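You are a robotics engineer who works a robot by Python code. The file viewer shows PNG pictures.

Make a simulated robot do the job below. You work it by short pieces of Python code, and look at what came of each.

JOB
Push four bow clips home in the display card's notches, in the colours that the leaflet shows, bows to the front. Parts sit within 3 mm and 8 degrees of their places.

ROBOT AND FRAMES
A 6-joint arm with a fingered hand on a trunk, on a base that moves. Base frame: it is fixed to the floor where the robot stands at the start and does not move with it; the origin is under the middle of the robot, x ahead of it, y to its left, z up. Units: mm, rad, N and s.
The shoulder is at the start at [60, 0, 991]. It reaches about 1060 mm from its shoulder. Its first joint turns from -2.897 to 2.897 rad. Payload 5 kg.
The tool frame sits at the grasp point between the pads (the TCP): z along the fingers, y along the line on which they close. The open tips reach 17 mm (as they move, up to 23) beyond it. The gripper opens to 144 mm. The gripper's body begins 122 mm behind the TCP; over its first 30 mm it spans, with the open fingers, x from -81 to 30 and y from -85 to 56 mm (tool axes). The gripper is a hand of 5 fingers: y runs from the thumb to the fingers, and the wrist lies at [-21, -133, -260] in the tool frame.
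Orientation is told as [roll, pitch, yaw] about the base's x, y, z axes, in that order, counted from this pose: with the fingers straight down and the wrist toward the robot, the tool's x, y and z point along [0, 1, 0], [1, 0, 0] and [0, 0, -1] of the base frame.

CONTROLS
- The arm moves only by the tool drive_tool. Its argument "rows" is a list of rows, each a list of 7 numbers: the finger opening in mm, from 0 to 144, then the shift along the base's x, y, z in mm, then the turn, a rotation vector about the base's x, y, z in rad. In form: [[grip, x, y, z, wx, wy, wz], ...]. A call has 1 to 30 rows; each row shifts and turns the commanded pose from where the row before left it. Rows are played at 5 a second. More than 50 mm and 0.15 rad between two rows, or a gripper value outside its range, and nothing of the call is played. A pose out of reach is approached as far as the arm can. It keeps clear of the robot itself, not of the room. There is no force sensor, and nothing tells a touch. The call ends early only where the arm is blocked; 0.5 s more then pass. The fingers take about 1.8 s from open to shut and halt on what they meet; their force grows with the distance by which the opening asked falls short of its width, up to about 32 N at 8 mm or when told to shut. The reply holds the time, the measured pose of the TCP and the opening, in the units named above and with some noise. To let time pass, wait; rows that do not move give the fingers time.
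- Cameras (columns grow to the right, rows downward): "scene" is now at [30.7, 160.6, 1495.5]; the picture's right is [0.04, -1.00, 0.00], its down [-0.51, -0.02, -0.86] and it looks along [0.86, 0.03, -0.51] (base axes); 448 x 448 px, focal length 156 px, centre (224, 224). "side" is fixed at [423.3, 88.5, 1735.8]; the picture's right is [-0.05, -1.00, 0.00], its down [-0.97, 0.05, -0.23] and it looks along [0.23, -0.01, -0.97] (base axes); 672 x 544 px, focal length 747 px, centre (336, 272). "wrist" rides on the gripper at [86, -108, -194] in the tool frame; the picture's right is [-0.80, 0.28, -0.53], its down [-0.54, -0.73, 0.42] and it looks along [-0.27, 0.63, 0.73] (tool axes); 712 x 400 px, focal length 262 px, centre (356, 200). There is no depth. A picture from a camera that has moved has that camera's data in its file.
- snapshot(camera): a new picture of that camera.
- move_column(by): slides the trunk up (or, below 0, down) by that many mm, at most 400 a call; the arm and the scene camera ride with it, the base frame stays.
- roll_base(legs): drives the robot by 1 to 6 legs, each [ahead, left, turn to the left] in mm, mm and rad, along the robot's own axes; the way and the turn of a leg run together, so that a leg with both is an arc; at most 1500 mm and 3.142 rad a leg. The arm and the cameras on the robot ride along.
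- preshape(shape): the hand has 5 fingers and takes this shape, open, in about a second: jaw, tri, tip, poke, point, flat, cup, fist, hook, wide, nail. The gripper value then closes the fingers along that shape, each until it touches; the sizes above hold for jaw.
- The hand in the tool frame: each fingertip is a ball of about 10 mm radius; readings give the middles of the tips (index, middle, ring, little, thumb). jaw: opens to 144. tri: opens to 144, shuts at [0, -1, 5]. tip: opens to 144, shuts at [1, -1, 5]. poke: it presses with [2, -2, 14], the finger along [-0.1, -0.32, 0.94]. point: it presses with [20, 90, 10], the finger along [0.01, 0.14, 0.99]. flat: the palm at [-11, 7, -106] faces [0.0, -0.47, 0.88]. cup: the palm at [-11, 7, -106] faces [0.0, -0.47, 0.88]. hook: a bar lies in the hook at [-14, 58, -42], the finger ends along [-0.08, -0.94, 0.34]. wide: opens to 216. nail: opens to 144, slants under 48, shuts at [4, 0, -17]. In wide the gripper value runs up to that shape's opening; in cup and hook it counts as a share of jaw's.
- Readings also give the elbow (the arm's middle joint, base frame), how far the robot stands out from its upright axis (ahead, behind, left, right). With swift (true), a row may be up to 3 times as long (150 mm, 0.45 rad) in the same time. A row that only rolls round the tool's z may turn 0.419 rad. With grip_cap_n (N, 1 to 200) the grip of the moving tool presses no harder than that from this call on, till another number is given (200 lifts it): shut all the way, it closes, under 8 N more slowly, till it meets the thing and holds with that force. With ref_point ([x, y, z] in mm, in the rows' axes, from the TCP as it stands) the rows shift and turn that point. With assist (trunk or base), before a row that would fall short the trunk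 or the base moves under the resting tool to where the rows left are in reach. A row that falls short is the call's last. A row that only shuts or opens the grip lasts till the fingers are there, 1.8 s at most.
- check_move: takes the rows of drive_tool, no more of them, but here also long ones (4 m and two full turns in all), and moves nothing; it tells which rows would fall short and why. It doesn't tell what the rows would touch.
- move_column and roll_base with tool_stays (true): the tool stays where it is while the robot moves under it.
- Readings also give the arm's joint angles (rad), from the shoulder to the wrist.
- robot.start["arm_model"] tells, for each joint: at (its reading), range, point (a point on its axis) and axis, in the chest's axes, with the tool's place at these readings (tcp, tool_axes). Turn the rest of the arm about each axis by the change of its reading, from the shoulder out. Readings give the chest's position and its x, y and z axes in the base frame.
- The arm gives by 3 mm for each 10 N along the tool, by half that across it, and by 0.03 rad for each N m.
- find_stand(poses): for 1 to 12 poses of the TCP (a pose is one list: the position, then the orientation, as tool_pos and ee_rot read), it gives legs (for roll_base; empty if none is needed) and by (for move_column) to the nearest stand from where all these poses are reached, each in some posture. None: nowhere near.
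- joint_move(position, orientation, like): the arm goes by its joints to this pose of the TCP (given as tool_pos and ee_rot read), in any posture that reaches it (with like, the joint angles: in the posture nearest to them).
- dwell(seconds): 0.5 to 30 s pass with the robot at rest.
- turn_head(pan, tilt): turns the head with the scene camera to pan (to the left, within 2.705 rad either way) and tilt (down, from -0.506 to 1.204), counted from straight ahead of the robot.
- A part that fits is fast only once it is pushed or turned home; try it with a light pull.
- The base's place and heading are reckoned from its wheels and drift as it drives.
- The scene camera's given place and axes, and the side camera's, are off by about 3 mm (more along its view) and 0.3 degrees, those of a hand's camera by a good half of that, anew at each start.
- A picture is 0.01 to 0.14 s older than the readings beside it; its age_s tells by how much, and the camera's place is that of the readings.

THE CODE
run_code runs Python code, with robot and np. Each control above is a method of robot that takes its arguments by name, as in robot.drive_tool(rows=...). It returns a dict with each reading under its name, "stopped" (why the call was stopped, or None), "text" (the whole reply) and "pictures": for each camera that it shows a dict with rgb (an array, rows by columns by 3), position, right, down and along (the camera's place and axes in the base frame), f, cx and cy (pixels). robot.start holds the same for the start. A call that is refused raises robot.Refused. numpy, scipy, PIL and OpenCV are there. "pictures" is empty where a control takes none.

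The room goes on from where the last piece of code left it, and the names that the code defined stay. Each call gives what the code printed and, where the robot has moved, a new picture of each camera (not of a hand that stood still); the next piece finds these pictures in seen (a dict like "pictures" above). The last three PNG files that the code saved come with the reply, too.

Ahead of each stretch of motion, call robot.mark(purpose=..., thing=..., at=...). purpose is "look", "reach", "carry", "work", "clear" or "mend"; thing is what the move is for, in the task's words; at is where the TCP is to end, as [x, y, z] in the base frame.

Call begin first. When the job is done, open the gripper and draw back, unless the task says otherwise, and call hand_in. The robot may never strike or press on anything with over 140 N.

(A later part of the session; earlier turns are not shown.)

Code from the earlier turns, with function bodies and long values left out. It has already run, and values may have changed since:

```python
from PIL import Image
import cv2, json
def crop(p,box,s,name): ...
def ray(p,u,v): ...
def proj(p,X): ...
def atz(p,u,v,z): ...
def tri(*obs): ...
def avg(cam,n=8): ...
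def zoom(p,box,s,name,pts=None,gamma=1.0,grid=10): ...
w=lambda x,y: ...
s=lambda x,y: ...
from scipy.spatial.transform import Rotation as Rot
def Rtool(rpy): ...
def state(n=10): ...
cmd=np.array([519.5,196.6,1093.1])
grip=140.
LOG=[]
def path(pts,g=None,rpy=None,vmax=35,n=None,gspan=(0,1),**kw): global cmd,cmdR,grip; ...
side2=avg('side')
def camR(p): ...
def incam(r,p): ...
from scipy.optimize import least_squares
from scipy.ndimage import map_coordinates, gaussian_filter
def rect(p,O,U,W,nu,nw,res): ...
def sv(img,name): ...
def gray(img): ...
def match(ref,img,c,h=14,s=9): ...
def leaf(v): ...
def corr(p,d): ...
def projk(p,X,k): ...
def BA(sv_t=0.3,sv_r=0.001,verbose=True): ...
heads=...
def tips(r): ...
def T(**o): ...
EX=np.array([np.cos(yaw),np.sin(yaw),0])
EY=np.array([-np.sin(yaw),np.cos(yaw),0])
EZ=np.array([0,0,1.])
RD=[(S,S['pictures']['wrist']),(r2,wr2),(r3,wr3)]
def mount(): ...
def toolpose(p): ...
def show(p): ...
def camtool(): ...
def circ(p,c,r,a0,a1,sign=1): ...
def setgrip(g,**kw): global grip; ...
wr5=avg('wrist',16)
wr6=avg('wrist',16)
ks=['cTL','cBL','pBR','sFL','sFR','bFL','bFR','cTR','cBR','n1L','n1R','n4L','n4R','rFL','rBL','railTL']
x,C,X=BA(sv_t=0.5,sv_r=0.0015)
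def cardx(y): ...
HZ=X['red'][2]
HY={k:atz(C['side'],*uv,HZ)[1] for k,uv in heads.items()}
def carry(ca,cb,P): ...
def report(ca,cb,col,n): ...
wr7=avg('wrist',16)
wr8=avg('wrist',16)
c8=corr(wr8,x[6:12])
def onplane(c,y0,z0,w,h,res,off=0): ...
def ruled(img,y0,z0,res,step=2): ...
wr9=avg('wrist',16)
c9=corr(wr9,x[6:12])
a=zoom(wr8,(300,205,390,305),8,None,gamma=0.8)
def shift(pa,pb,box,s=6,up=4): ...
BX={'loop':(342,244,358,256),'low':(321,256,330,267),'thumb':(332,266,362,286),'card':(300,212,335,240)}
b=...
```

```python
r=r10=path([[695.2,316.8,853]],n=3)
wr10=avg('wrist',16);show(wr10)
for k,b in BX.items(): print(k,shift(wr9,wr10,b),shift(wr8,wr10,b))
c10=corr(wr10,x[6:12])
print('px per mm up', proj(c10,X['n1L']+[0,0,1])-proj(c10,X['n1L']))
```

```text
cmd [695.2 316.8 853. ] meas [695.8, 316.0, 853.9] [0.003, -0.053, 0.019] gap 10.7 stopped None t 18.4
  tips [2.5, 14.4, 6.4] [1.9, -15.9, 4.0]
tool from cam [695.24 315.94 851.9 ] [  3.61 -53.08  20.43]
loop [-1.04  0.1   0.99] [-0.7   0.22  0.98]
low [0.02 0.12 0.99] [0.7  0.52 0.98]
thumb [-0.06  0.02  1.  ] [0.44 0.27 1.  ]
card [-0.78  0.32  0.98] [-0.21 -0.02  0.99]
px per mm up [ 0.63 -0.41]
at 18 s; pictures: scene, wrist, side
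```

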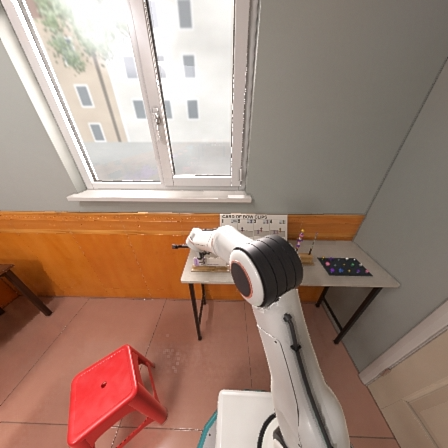

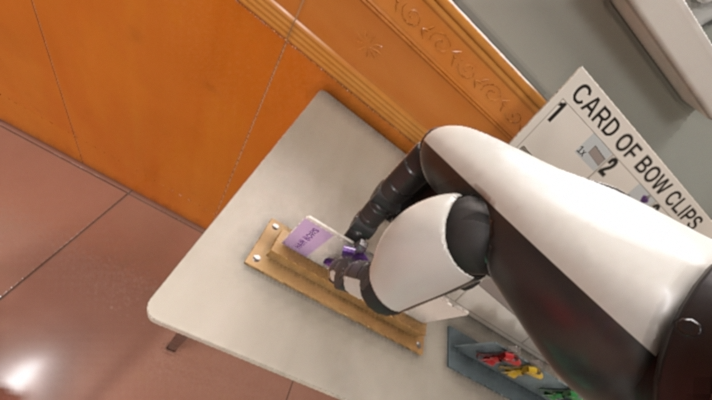

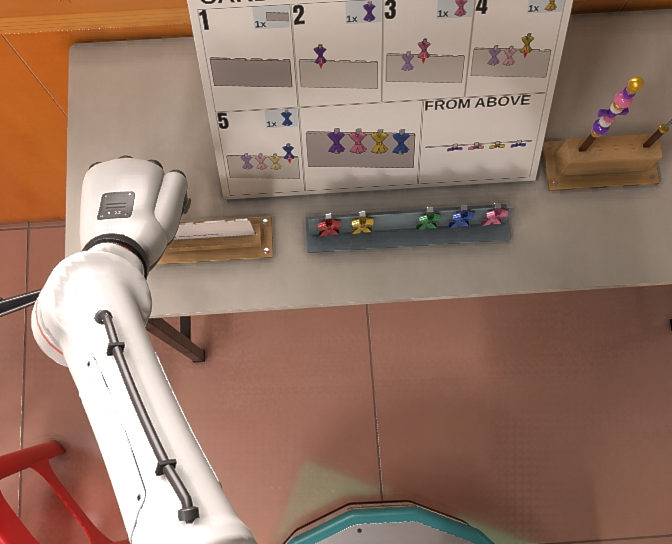

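```python
def relpose(ca,pa,pb,P,h=8,s=6,cb0=None):
    """camera of picture pb from patches round known points P seen in pa (camera ca)"""
    uv=proj(ca,P);good=[];tg=[]
    for i,(u,v) in enumerate(uv):
        if not(h+s+2<u<712-h-s-2 and h+s+2<v<400-h-s-2): continue
        d=shift(pa,pb,(u-h,v-h,u+h,v+h),s=s)
        if d[2]>0.9: good.append(i);tg.append(uv[i]+d[:2])
    P=np.array(P)[good];tg=np.array(tg)
    s_=least_squares(lambda d:(proj(corr(ca,d),P)-tg).ravel(),np.zeros(6),loss='soft_l1',f_scale=0.1,x_scale=[1,1,1,.003,.003,.003])
    return corr(ca,s_.x),np.sqrt(np.mean(s_.fun**2)),len(good)
def onleaf(c,u,v):
    Lp=np.array([X[k] for k in X if k[0]=='L']);m=Lp.mean(0);n=np.linalg.svd(Lp-m)[2][2]
    o,d=ray(c,u,v);return o+d*((m-o)@n)/(d@n)
TZ=781.
P8=[X[k] for k in ('cTL','cBL','pBR','sFL','sBL','bFL','sFR','rFL','rBL','cTR','railTL')]+[atz(c8,147,312,TZ),atz(c8,323,90,TZ),atz(c8,175,345,0),atz(c8,131,190,0)]+[onleaf(c8,*uv) for uv in [(563,108),(585,92),(610,165),(630,135),(660,175),(598,155),(690,213)]]+[np.array([cardx(355)-1.2,355,835])]
Hd=carry(C['w4'],c8,[cardx(1.6),1.6,HZ-26])
for nm,p in (('9',wr9),('10',wr10)):
    cb,e,n=relpose(c8,wr8,p,P8)
    print(nm,e,n,'knot moved',carry(c8,cb,Hd)-Hd,'rot',Rot.from_matrix(camR(cb)@np.linalg.inv(camR(c8))).as_rotvec()*1000)
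Image.fromarray(np.hstack([zoom(p,(315,225,380,290),7,None,gamma=0.8) for p in (wr8,wr9,wr10)])).save('a.png')
```

```text
9 0.1736253116883873 23 knot moved [ 0.17  0.29 -0.69] rot [-0.49 -1.24  0.08]
10 0.4275305397641506 23 knot moved [-0.62  0.98  2.38] rot [-1.02 -1.72  0.03]
at 18 s; pictures: a.png
```

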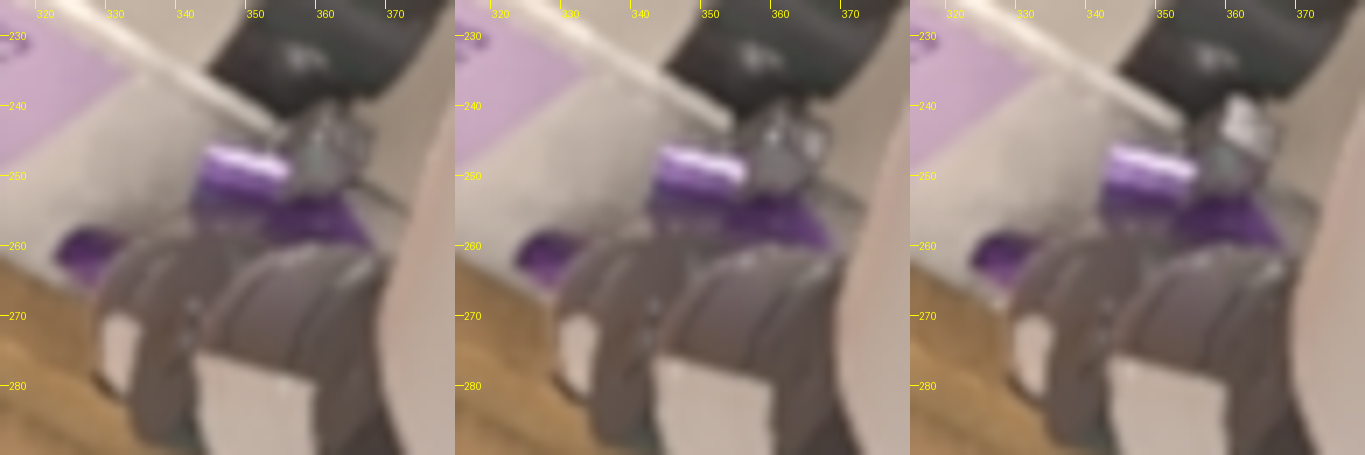

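```python
fixed=[P8[i] for i in range(len(P8)) if i not in (0,1,2,9,22)]
for nm,p in (('9',wr9),('10',wr10)):
    cb,e,n=relpose(c8,wr8,p,fixed)
    print(nm,e,n,'knot moved',carry(c8,cb,Hd)-Hd,'rot',Rot.from_matrix(camR(cb)@np.linalg.inv(camR(c8))).as_rotvec()*1000)
    for Pq in (P8[0],P8[22],P8[9],X['n4R']):
        u,v=proj(c8,Pq);d=shift(wr8,p,(u-7,v-7,u+7,v+7));print('   card pt',Pq,'excess px',np.array([u,v])+d[:2]-proj(cb,Pq),'per mm up',proj(cb,Pq+[0,0,1])-proj(cb,Pq))
s10=avg('side')
print(shift(side2,s10,(190,214,256,240)),shift(side2,s10,(258,214,276,258)))
```

```text
9 0.09904410433023181 18 knot moved [ 0.18  0.39 -0.75] rot [-0.62 -1.38 -0.11]
   card pt [698.01 367.99 865.64] excess px [-0.47 -0.56] per mm up [ 0.53 -0.52]
   card pt [697.45 355.   835.  ] excess px [-0.27 -0.28] per mm up [ 0.46 -0.4 ]
   card pt [701.88 181.62 866.02] excess px [-0.65 -0.43] per mm up [ 0.85 -0.16]
   card pt [701.52 196.38 865.97] excess px [-0.48 -0.52] per mm up [ 0.83 -0.18]
10 0.06093085615531759 18 knot moved [-0.61  1.04  2.4 ] rot [-1.1  -1.59 -0.19]
   card pt [698.01 367.99 865.64] excess px [-0.56 -1.41] per mm up [ 0.52 -0.51]
   card pt [697.45 355.   835.  ] excess px [-0.07 -1.08] per mm up [ 0.46 -0.39]
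   card pt [701.88 181.62 866.02] excess px [ 2.21 -0.  ] per mm up [ 0.83 -0.16]
   card pt [701.52 196.38 865.97] excess px [ 2.92 -0.03] per mm up [ 0.82 -0.18]
[-1.11  0.1   0.96] [-0.05 -0.03  0.98]
at 18 s; pictures: none, as the robot has not moved
```

```python
robot.mark(purpose='work',thing='purple bow clip',at=[695.4,316,848.5])
r=path([[695.5,316.0,848.5]],n=3)
robot.mark(purpose='clear',thing='purple bow clip',at=[695.5,316,890])
r=setgrip(34)
wr11=avg('wrist',16);show(wr11)
cb,e,n=relpose(c8,wr8,wr11,fixed);c11=cb;print(e,n,carry(c8,cb,Hd)-Hd)
for Pq in (P8[0],P8[22],P8[9],X['n4R']):
    u,v=proj(c8,Pq);d=shift(wr8,wr11,(u-7,v-7,u+7,v+7));print('   card pt',Pq,'excess px',np.array([u,v])+d[:2]-proj(cb,Pq))
s11=avg('side');print(shift(side2,s11,(190,214,256,240)))
zoom(wr11,(295,205,390,305),10,'a.png',gamma=0.8)
```

```text
cmd [695.5 316.  848.5] meas [696.5, 315.7, 850.3] [0.003, -0.053, 0.019] gap 10.7 stopped None t 19.2
  tips [2.6, 13.5, 5.5] [1.9, -15.9, 4.0]
meas [696.2, 316.6, 847.9] [0.003, -0.053, 0.019] gap 33.1 stopped None t 20.9 tips [0.6, 26.8, 6.1] [0.2, -28.6, 3.7]
tool from cam [695.88 315.13 848.39] [  2.12 -51.96  21.14]
0.15428871156812515 18 [ 0.44  0.11 -1.74]
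   card pt [698.01 367.99 865.64] excess px [-0.58 -0.31]
   card pt [697.45 355.   835.  ] excess px [-0.31 -0.13]
   card pt [701.88 181.62 866.02] excess px [-0.38 -0.15]
   card pt [701.52 196.38 865.97] excess px [-0.49 -0.28]
[-0.08  0.23  0.96]
at 21 s; pictures: scene, wrist, side, a.png
```

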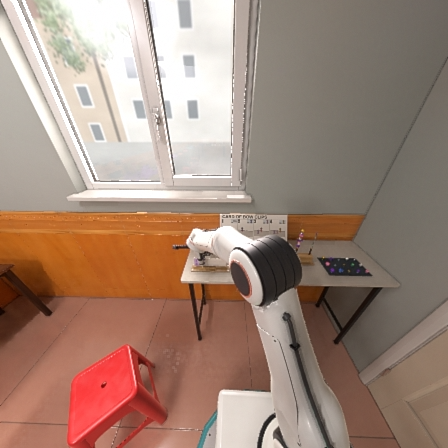

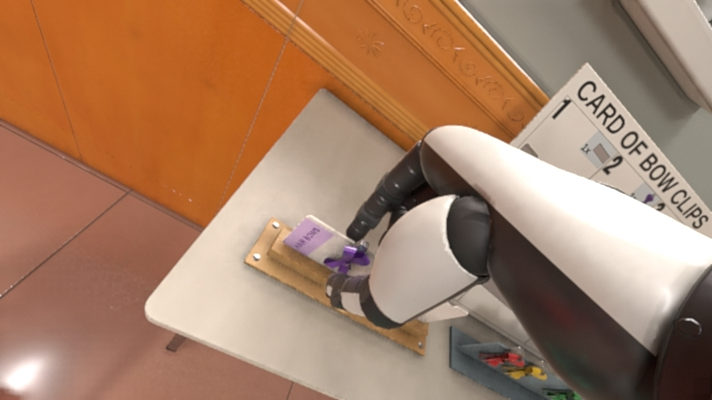

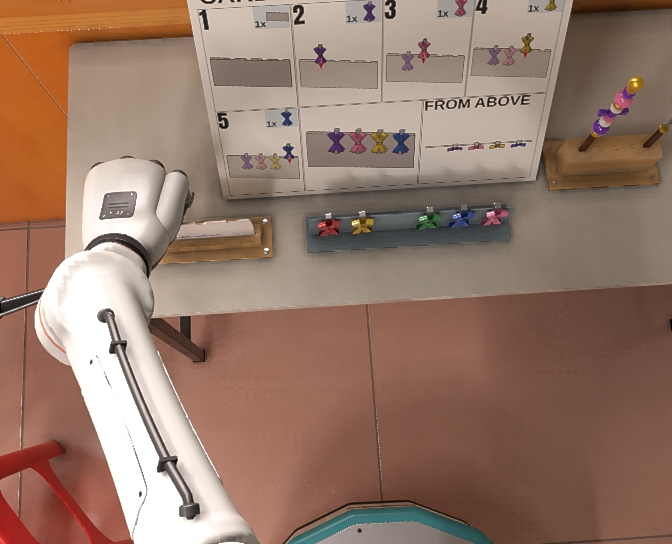

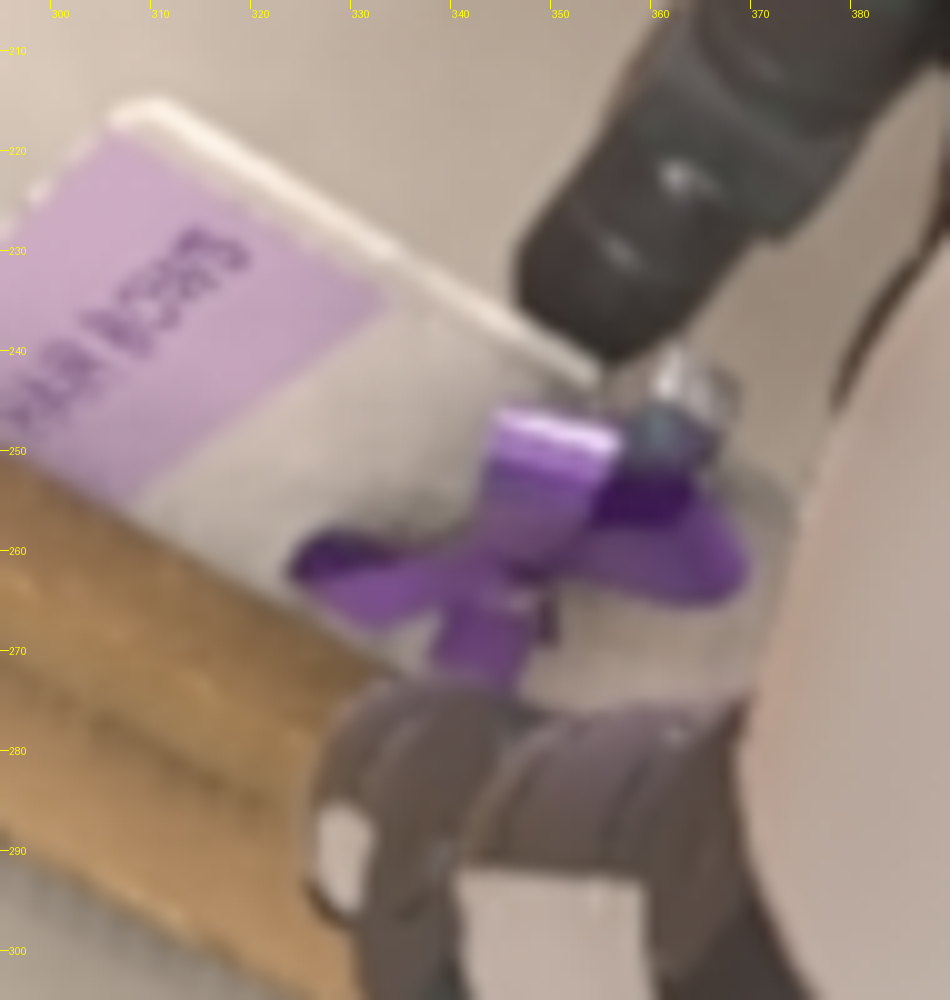

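```python
def chk(pts):
    Pn=np.array([cmd]+pts,float);print(robot.check_move(rows=[[grip,*map(float,d),0,0,0] for d in np.diff(Pn,axis=0)])['text'][:300])
gp={k:np.array([702+0.019*(1.58-HY[k]),HY[k]-0.1,837]) for k in HY}
G=gp['pink']
pts=[[cmd[0],cmd[1],872],[cmd[0],cmd[1],890],[696,285,905],[G[0]-0.5,G[1]+35,897],[G[0],G[1],876],[G[0],G[1],860],list(G)]
chk(pts)
robot.mark(purpose='reach',thing='pink bow clip',at=[float(v) for v in G])
r=path(pts,vmax=36)
wp0=avg('wrist',16);show(wp0);RD.append((r,wp0));sp0=avg('side')
cp0=corr(wp0,x[6:12])
HP={k:atz(C['side'],*uv,HZ) for k,uv in heads.items()}
zoom(wp0,(250,180,390,320),8,'a.png',pts=[proj(cp0,HP[k]) for k in HP],gamma=0.8)
zoom(sp0,(88,205,280,275),7,'b.png')
```

```text
every row is in reach
fingertips at the last pose, as now bent (base frame): [[732.0, -124.0, 833.0], [697.0, -137.0, 905.0], [691.0, -160.0, 916.0], [690.0, -178.0, 926.0], [677.0, -125.0, 832.0]]
cmd [ 704.4  -124.65  837.  ] meas [705.3, -124.3, 839.1] [0.005, -0.053, 0.019] gap 33.1 stopped None t 26.8
  tips [0.6, 26.8, 6.1] [0.2, -28.6, 3.7]
tool from cam [ 705.33 -124.06  837.88] [  4.35 -52.64  20.09]
at 27 s; pictures: scene, wrist, side, a.png, b.png
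```

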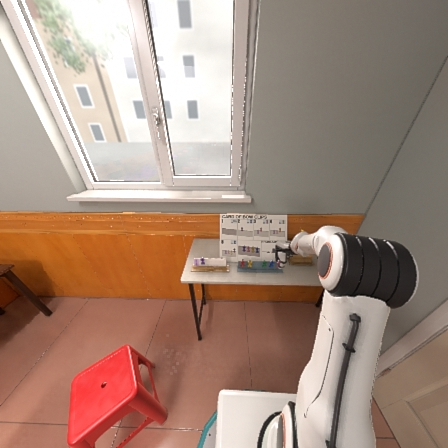

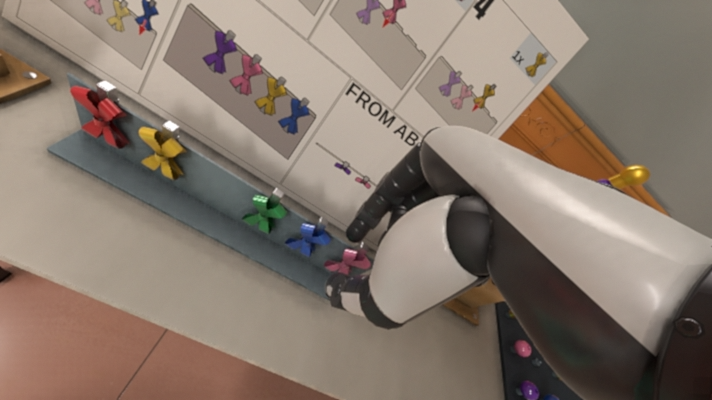

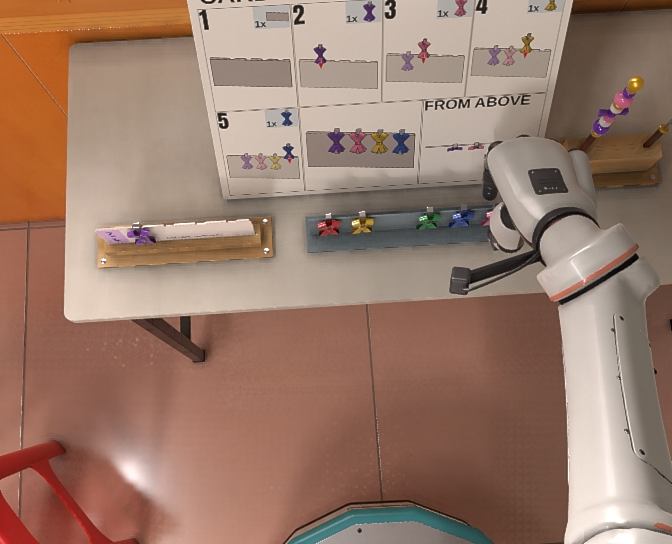

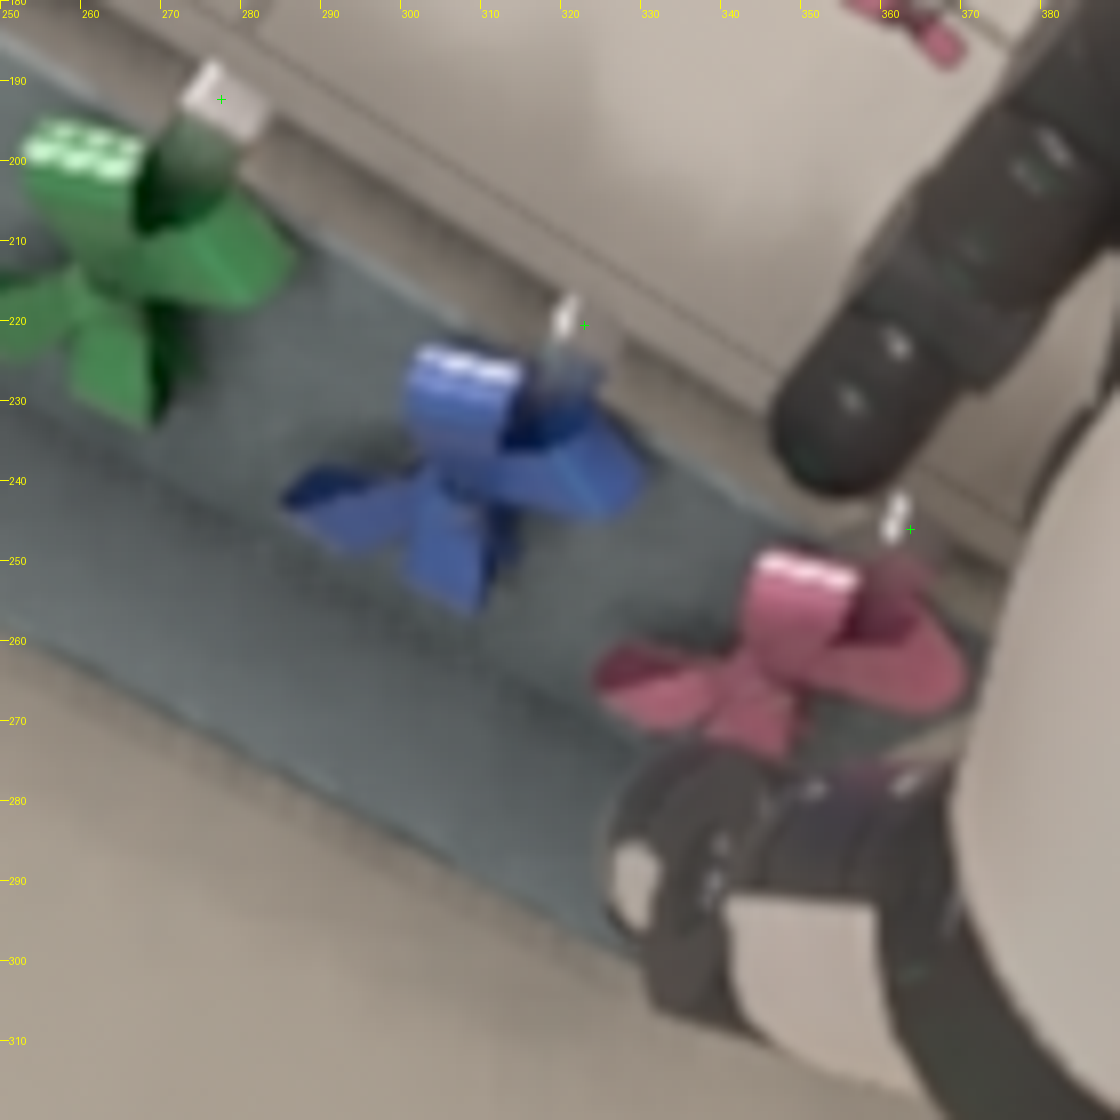

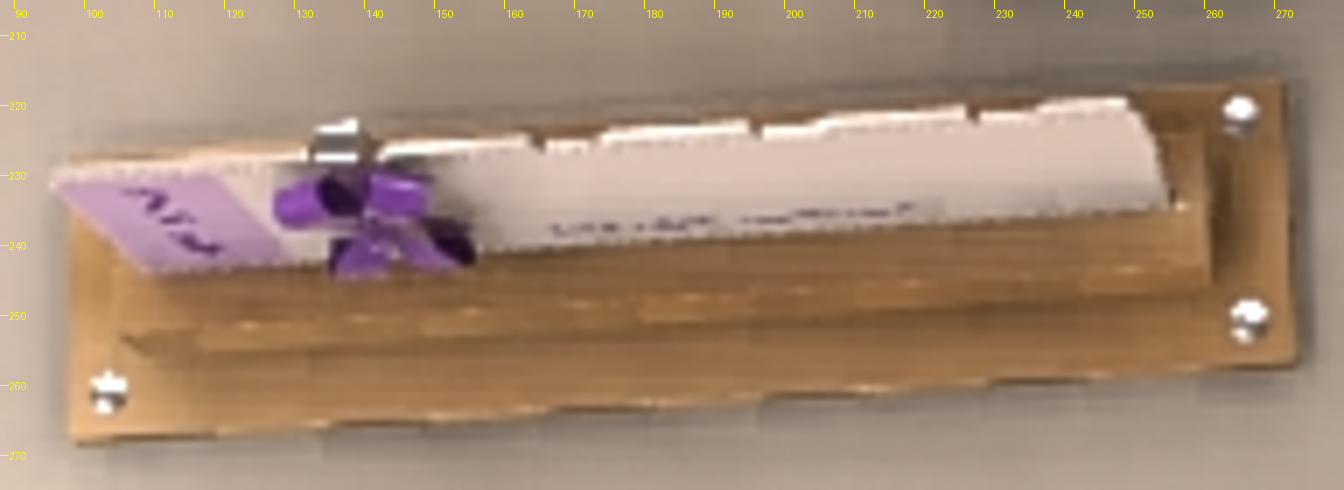

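```python
print('card shift side',shift(side2,sp0,(160,216,256,230)),shift(side2,sp0,(92,222,125,240)))
def close(d):
    global cmd,grip
    r=robot.drive_tool(rows=[[28,*map(float,d),0,0,0],[0,0,0,0,0,0,0]],grip_cap_n=18);cmd=cmd+d;grip=0;LOG.append(r)
    print('meas',r['tool_pos'],r['ee_rot'],'gap',r['finger_gap'],'stopped',r['stopped'],'t',r['t'],'tips',r['fingertips'][0],r['fingertips'][4]);return r
r=close(np.array([-0.5,0,-1.2]))
wp1=avg('wrist',16);show(wp1);RD.append((r,wp1))
Image.fromarray(np.hstack([zoom(p,(300,205,390,305),8,None,gamma=0.8) for p in (wr5,wp1)])).save('a.png')
```

```text
card shift side [-0.22  0.42  0.97] [-0.29  0.69  0.81]
meas [704.1, -123.6, 837.4] [0.005, -0.053, 0.019] gap 10.5 stopped None t 28.6 tips [0.9, 12.4, 6.4] [-0.2, -16.6, 4.0]
tool from cam [ 705.01 -123.69  835.86] [  3.62 -51.98  20.2 ]
at 29 s; pictures: scene, wrist, side, a.png
```

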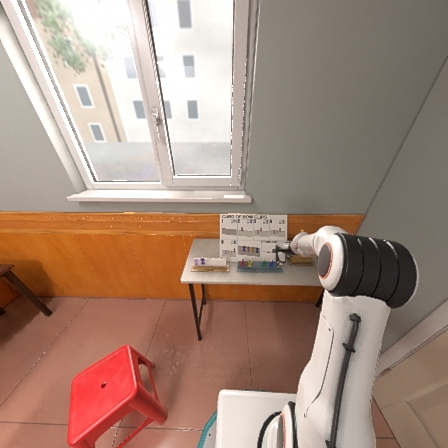

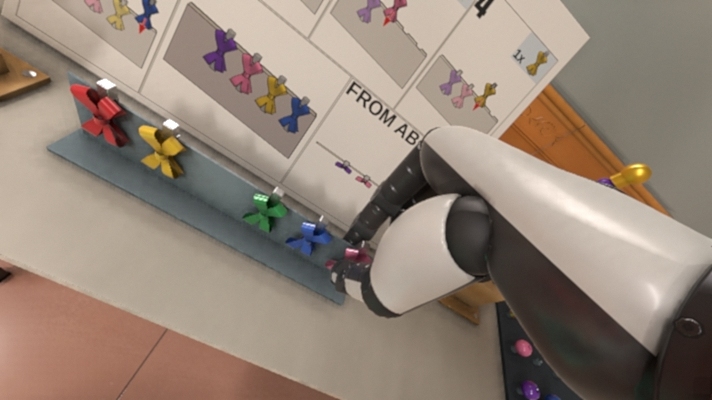

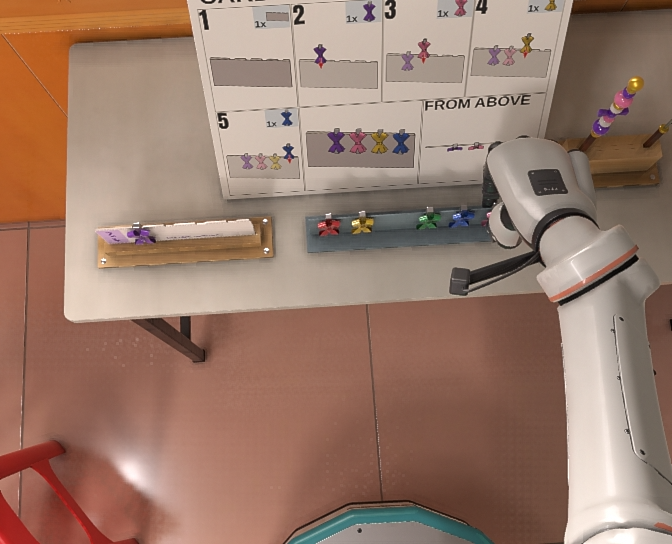

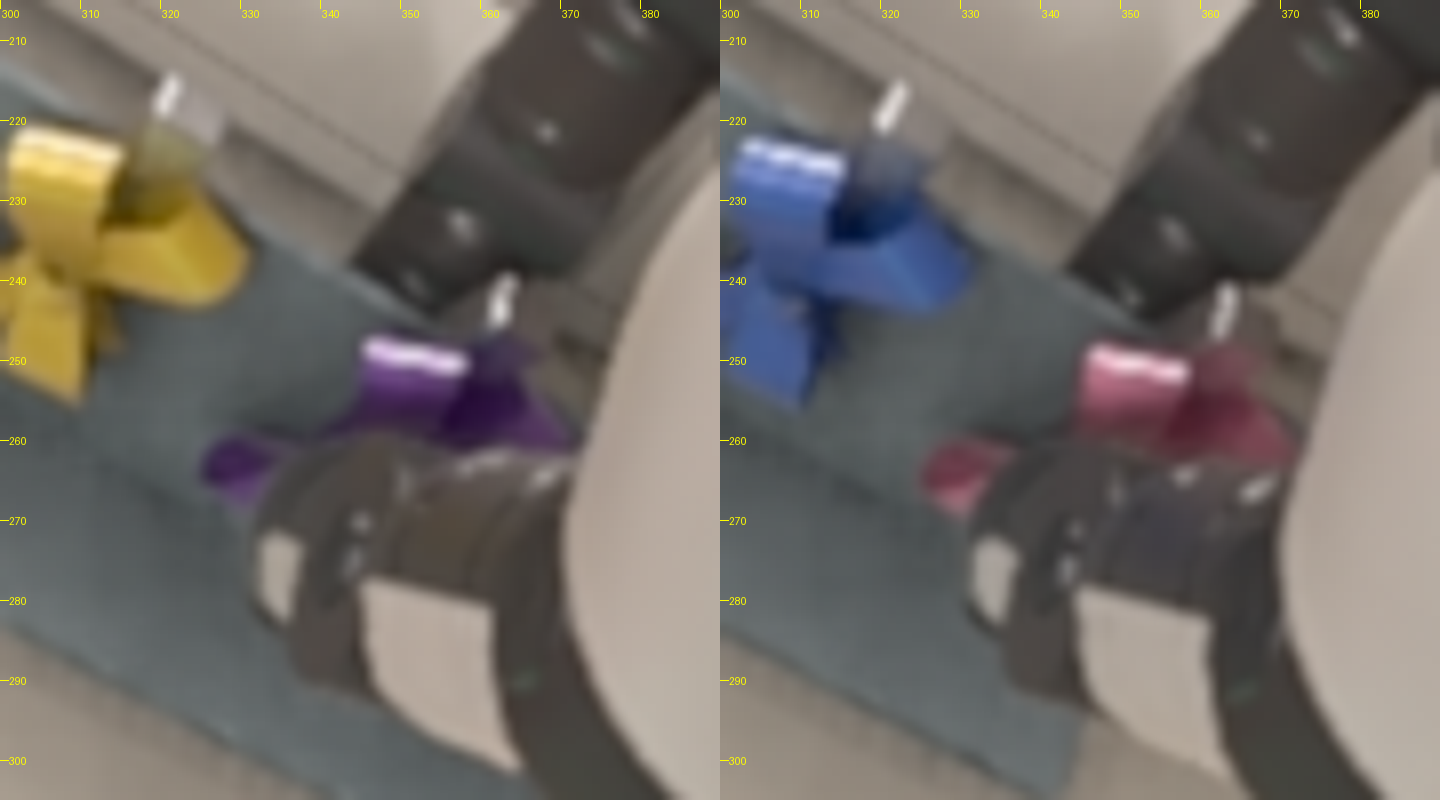

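```python
def carry_to(T_):
    G=cmd.copy()
    return path([[G[0],G[1],865],[G[0],G[1],892],[G[0]-0.6,G[1]+30,912],[T_[0]+1.2,T_[1]-55,912],list(T_)],vmax=32)
robot.mark(purpose='carry',thing='pink bow clip',at=[696,279.3,901])
r=carry_to([696,279.3,901])
wp2=avg('wrist',16);show(wp2);RD.append((r,wp2))
cp2=corr(wp2,x[6:12]);report(C['w4'],cp2,'purple',1)
Image.fromarray(np.hstack([zoom(p,(300,215,380,295),9,None,gamma=0.8) for p in (wr6,wp2)])).save('a.png')
zoom(wp2,(185,195,345,305),9,'b.png',pts=[proj(cp2,X[k]) for k in ks+['sBL','n2L','n2R']],grid=5,gamma=0.9)
```

```text
cmd [696.  279.3 901. ] meas [699.0, 279.2, 901.4] [0.003, -0.053, 0.019] gap 8.6 stopped None t 33.9
  tips [3.4, 12.9, 6.0] [1.7, -15.5, 4.6]
tool from cam [698.19 277.77 902.36] [  1.54 -52.93  19.07]
0 [701.58 278.28 922.15] off plane 1.33  off y -0.12
-26 [701.59 278.23 896.15] off plane 1.33  off y -0.17
-47 [701.59 278.19 875.15] off plane 1.34  off y -0.21
rot [-1.9  -0.22 -1.16]
at 34 s; pictures: scene, wrist, side, a.png, b.png
```

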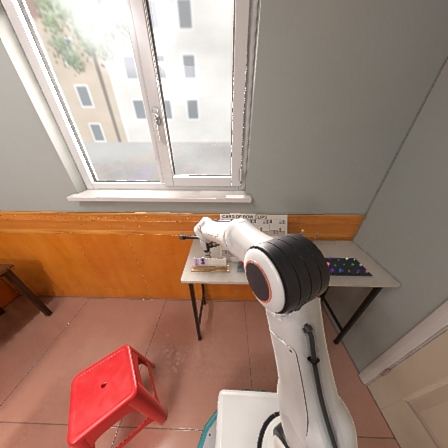

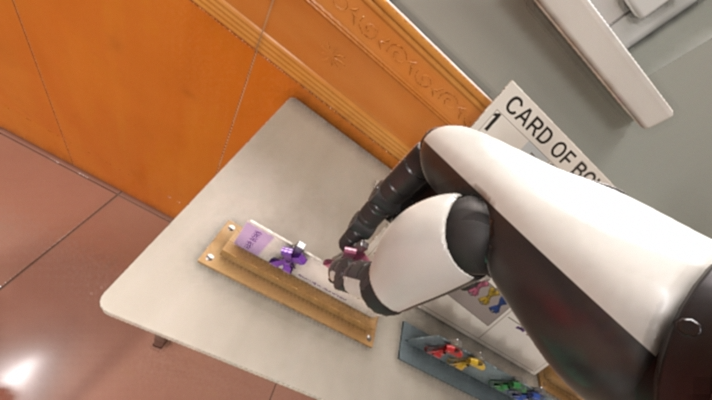

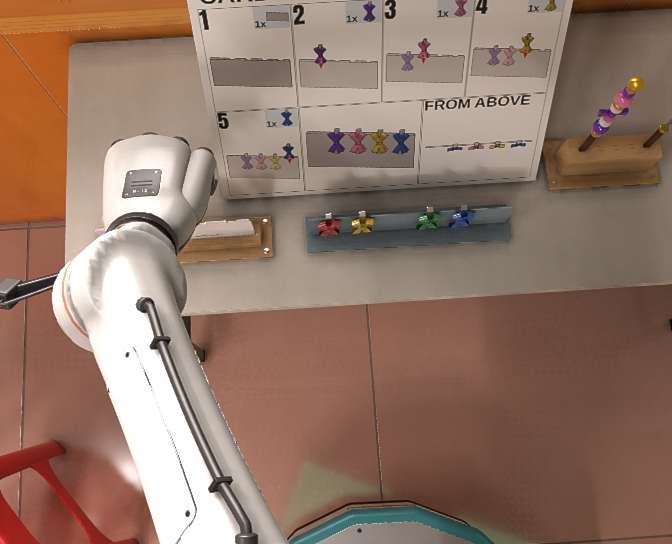

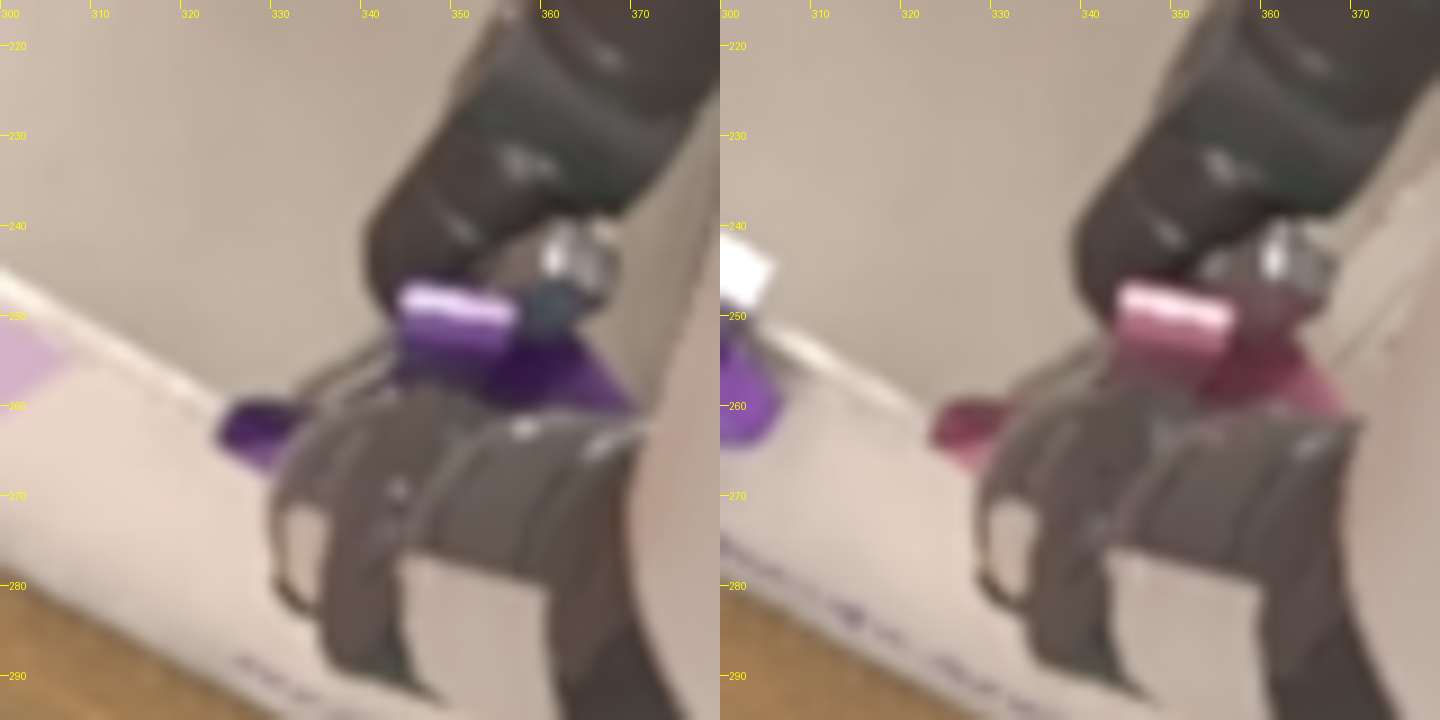

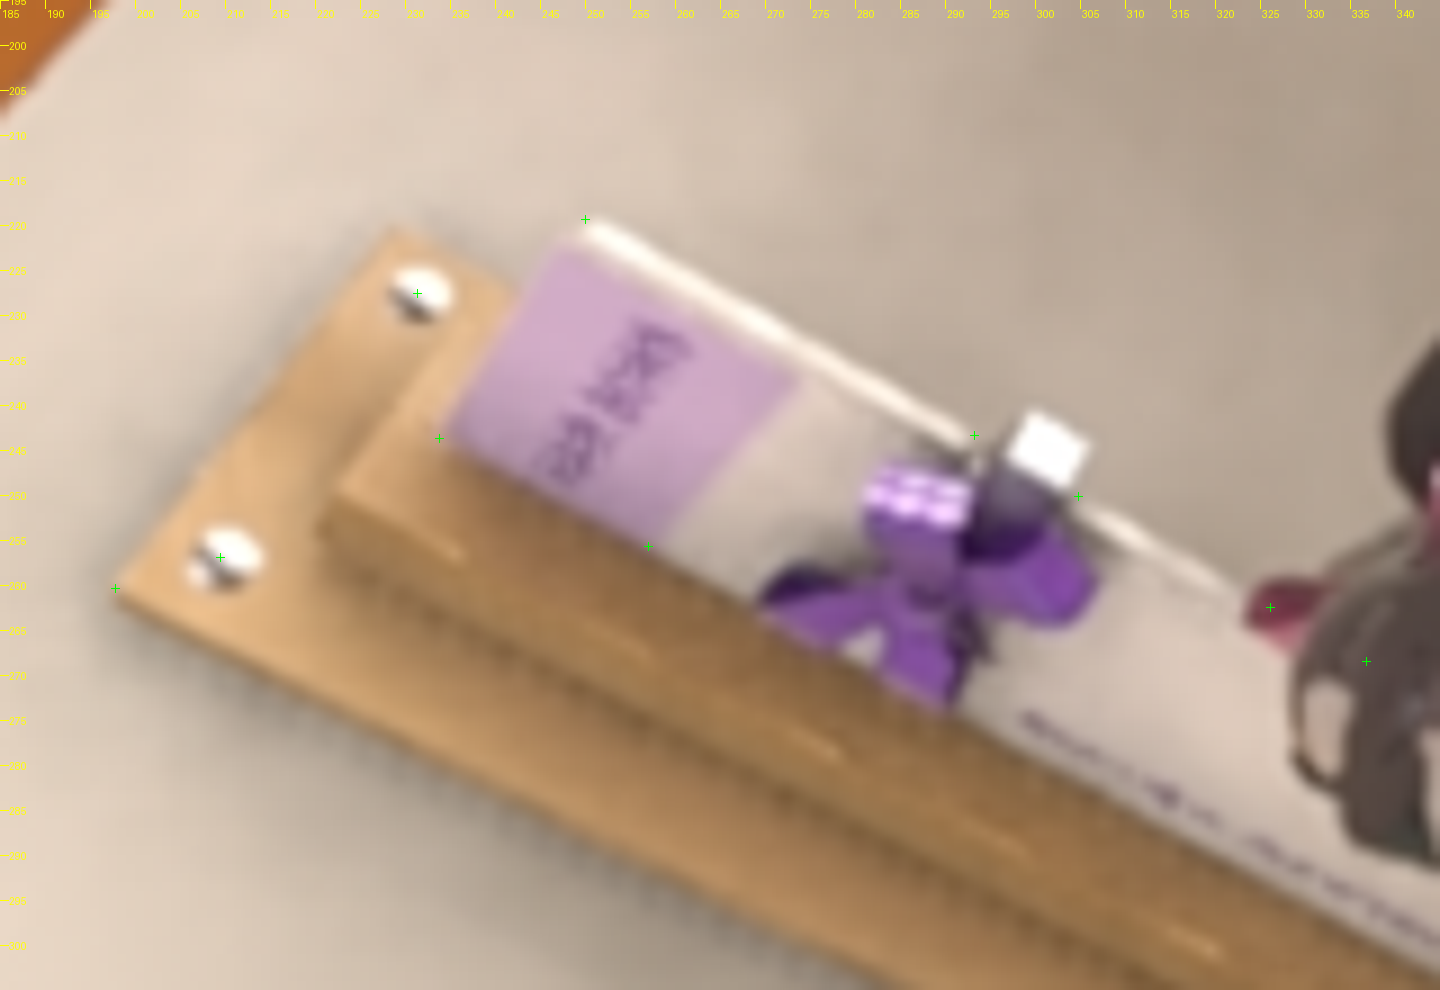

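```python
wp2b=avg('wrist',16);show(wp2b)
print(shift(wp2,wp2b,(200,245,225,268)),shift(wp2,wp2b,(400,315,450,365)))
def edgeline(p,c,y0,y1,z=866):
    """row offsets of the card's bright top edge against the fit, in px across the edge"""
    g=p['rgb'].mean(-1);out=[]
    for y in np.linspace(y0,y1,12):
        uv=proj(c,[cardx(y),y,z]);dx=proj(c,[cardx(y)+1,y,z])-uv
        t=np.arange(-4,4,0.05);q=uv+t[:,None]*dx-0.5
        v=map_coordinates(g,[q[:,1],q[:,0]],order=3)
        w_=np.clip(v-(v.max()-0.3*(v.max()-v.min())),0,None)
        out.append((w_*t).sum()/w_.sum())
    return np.array(out)
print('w6',edgeline(wr6,C['w6'],362,328).mean())
print('p2',edgeline(wp2b,corr(wp2b,x[6:12]),362,328).mean(),edgeline(wp2b,corr(wp2b,x[6:12]),306,290).mean())
for k,b in BX.items():
    if k!='card': print(k,shift(wr6,wp2b,b))
```

```text
tool from cam [698.19 277.77 902.36] [  1.54 -52.93  19.07]
[0. 0. 1.] [0. 0. 1.]
w6 -0.6409903298064871
p2 -1.1255527934537033 -1.3742941456532096
loop [-0.23  0.3   0.95]
low [-0.79 -0.23  0.94]
thumb [-1.28 -0.46  0.99]
at 34 s; pictures: none, as the robot has not moved
```

```python
robot.mark(purpose='work',thing='pink bow clip',at=[695.3,278.8,848])
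r=path([[695.2,278.8,893]],n=4)
wp3=avg('wrist',16);show(wp3)
cp3=corr(wp3,x[6:12]);report(C['w4'],cp3,'purple',1)
print('edge',edgeline(wp3,cp3,362,328).mean(),edgeline(wp3,cp3,306,290).mean())
for k,b in BX.items():
    if k!='card': print(k,shift(wp2,wp3,b))
zoom(wp3,(240,205,380,300),10,'b.png',pts=[proj(cp3,X[k]) for k in ks+['sBL','n2L','n2R']],grid=5,gamma=0.9)
```

```text
cmd [695.2 278.8 893. ] meas [695.7, 277.2, 895.2] [0.003, -0.053, 0.021] gap 8.6 stopped None t 35.0
  tips [3.4, 12.9, 6.0] [1.7, -15.5, 4.6]
tool from cam [696.   277.67 893.86] [  3.36 -52.57  21.13]
0 [699.4  278.16 913.66] off plane -0.86  off y -0.24
-26 [699.4  278.15 887.66] off plane -0.86  off y -0.25
-47 [699.39 278.15 866.66] off plane -0.86  off y -0.25
rot [-0.09  0.17  1.  ]
edge -1.5628595526070594 -1.3443677913135643
loop [ 0.02 -0.    1.  ]
low [-0.06  0.11  0.95]
thumb [-0.03  0.02  1.  ]
at 35 s; pictures: scene, wrist, side, b.png
```

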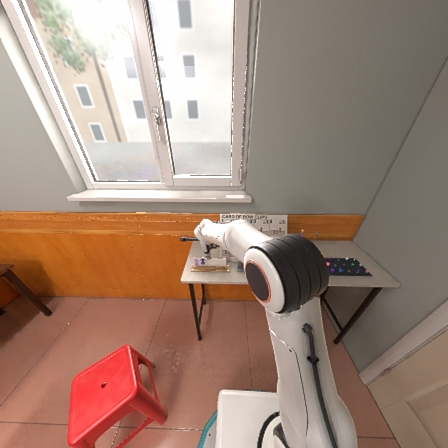

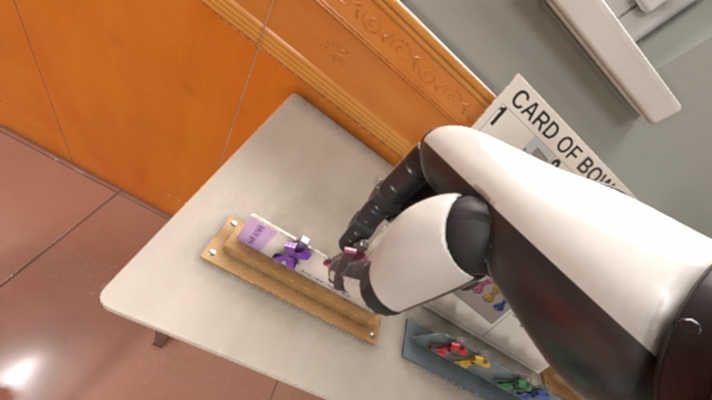

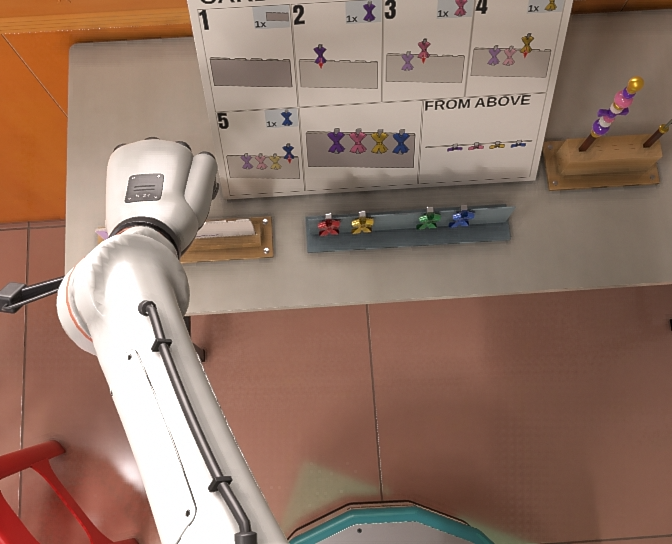

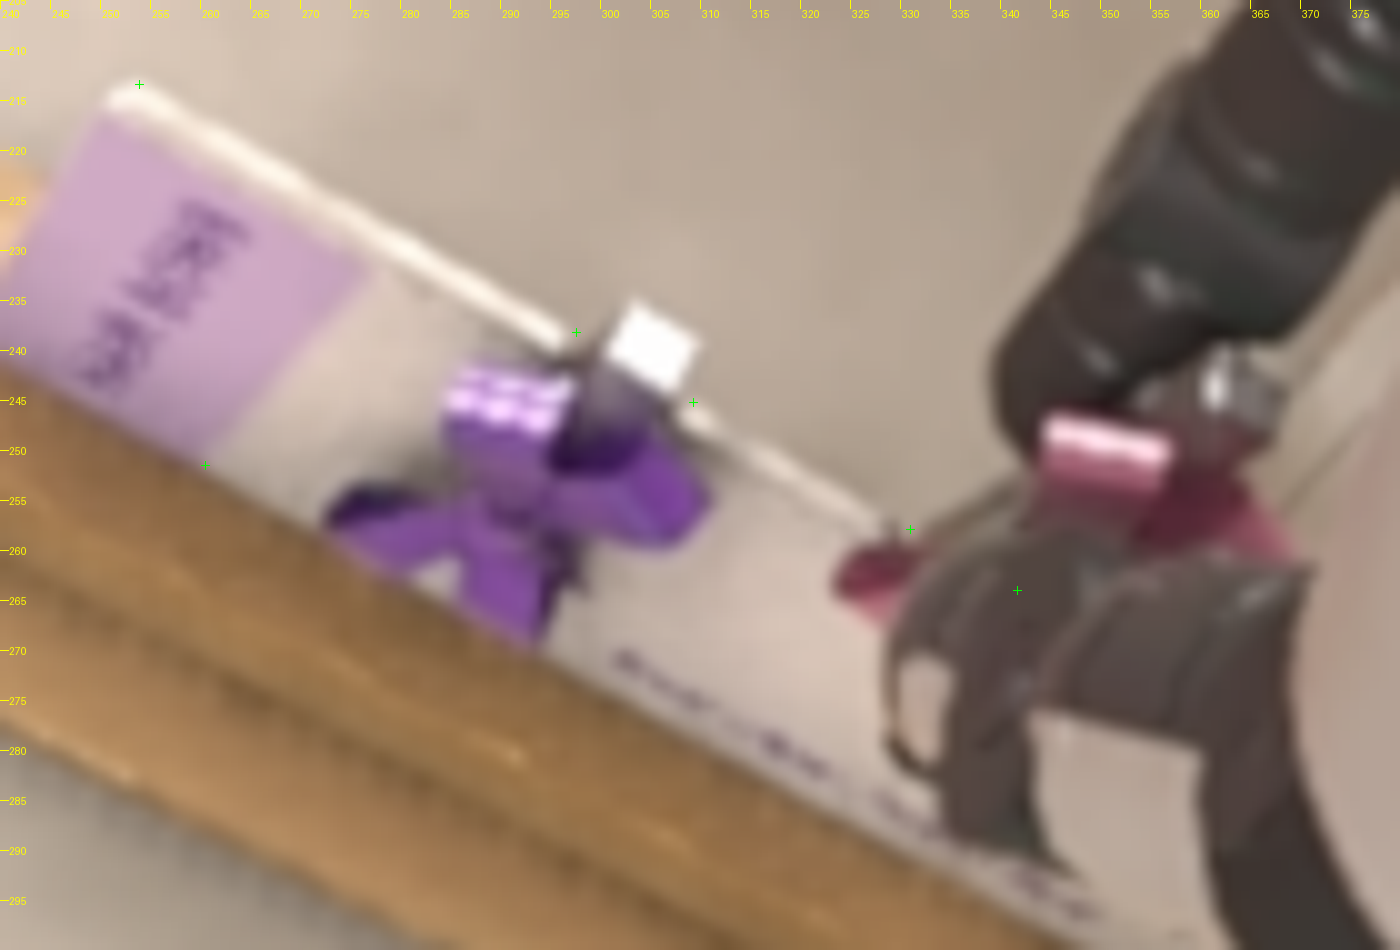

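```python
r=path([[695.2,279.1,847]],vmax=7)
wp4=avg('wrist',16);show(wp4)
cp4=corr(wp4,x[6:12]);report(C['w4'],cp4,'purple',1)
print('edge',edgeline(wp4,cp4,362,328).mean(),edgeline(wp4,cp4,306,290).mean())
for k,b in BX.items():
    if k!='card': print(k,shift(wp3,wp4,b),shift(wr9,wp4,b))
zoom(wp4,(255,190,385,295),10,'b.png',pts=[proj(cp4,X[k]) for k in ks+['sBL','n2L','n2R']],grid=5,gamma=0.9)
```

```text
cmd [695.2 279.1 847. ] meas [696.1, 278.0, 849.9] [0.003, -0.054, 0.021] gap 8.6 stopped None t 37.2
  tips [3.4, 12.9, 6.0] [3.3, -15.1, 3.7]
tool from cam [696.96 277.28 849.39] [  1.44 -55.67  20.84]
0 [700.3  277.81 869.19] off plane 0.04  off y -0.59
-26 [700.38 277.76 843.18] off plane 0.11  off y -0.64
-47 [700.44 277.72 822.18] off plane 0.17  off y -0.68
rot [-1.94 -2.97  0.61]
edge -1.4639453350036842 -1.5235363428874864
loop [-0.76 -0.4   0.85] [-0.45  0.83  0.95]
low [ 0.8  -1.56  0.79] [ 0.66 -0.44  0.86]
thumb [-0.3  -0.49  0.98] [-0.55 -0.29  0.99]
at 37 s; pictures: scene, wrist, side, b.png
```

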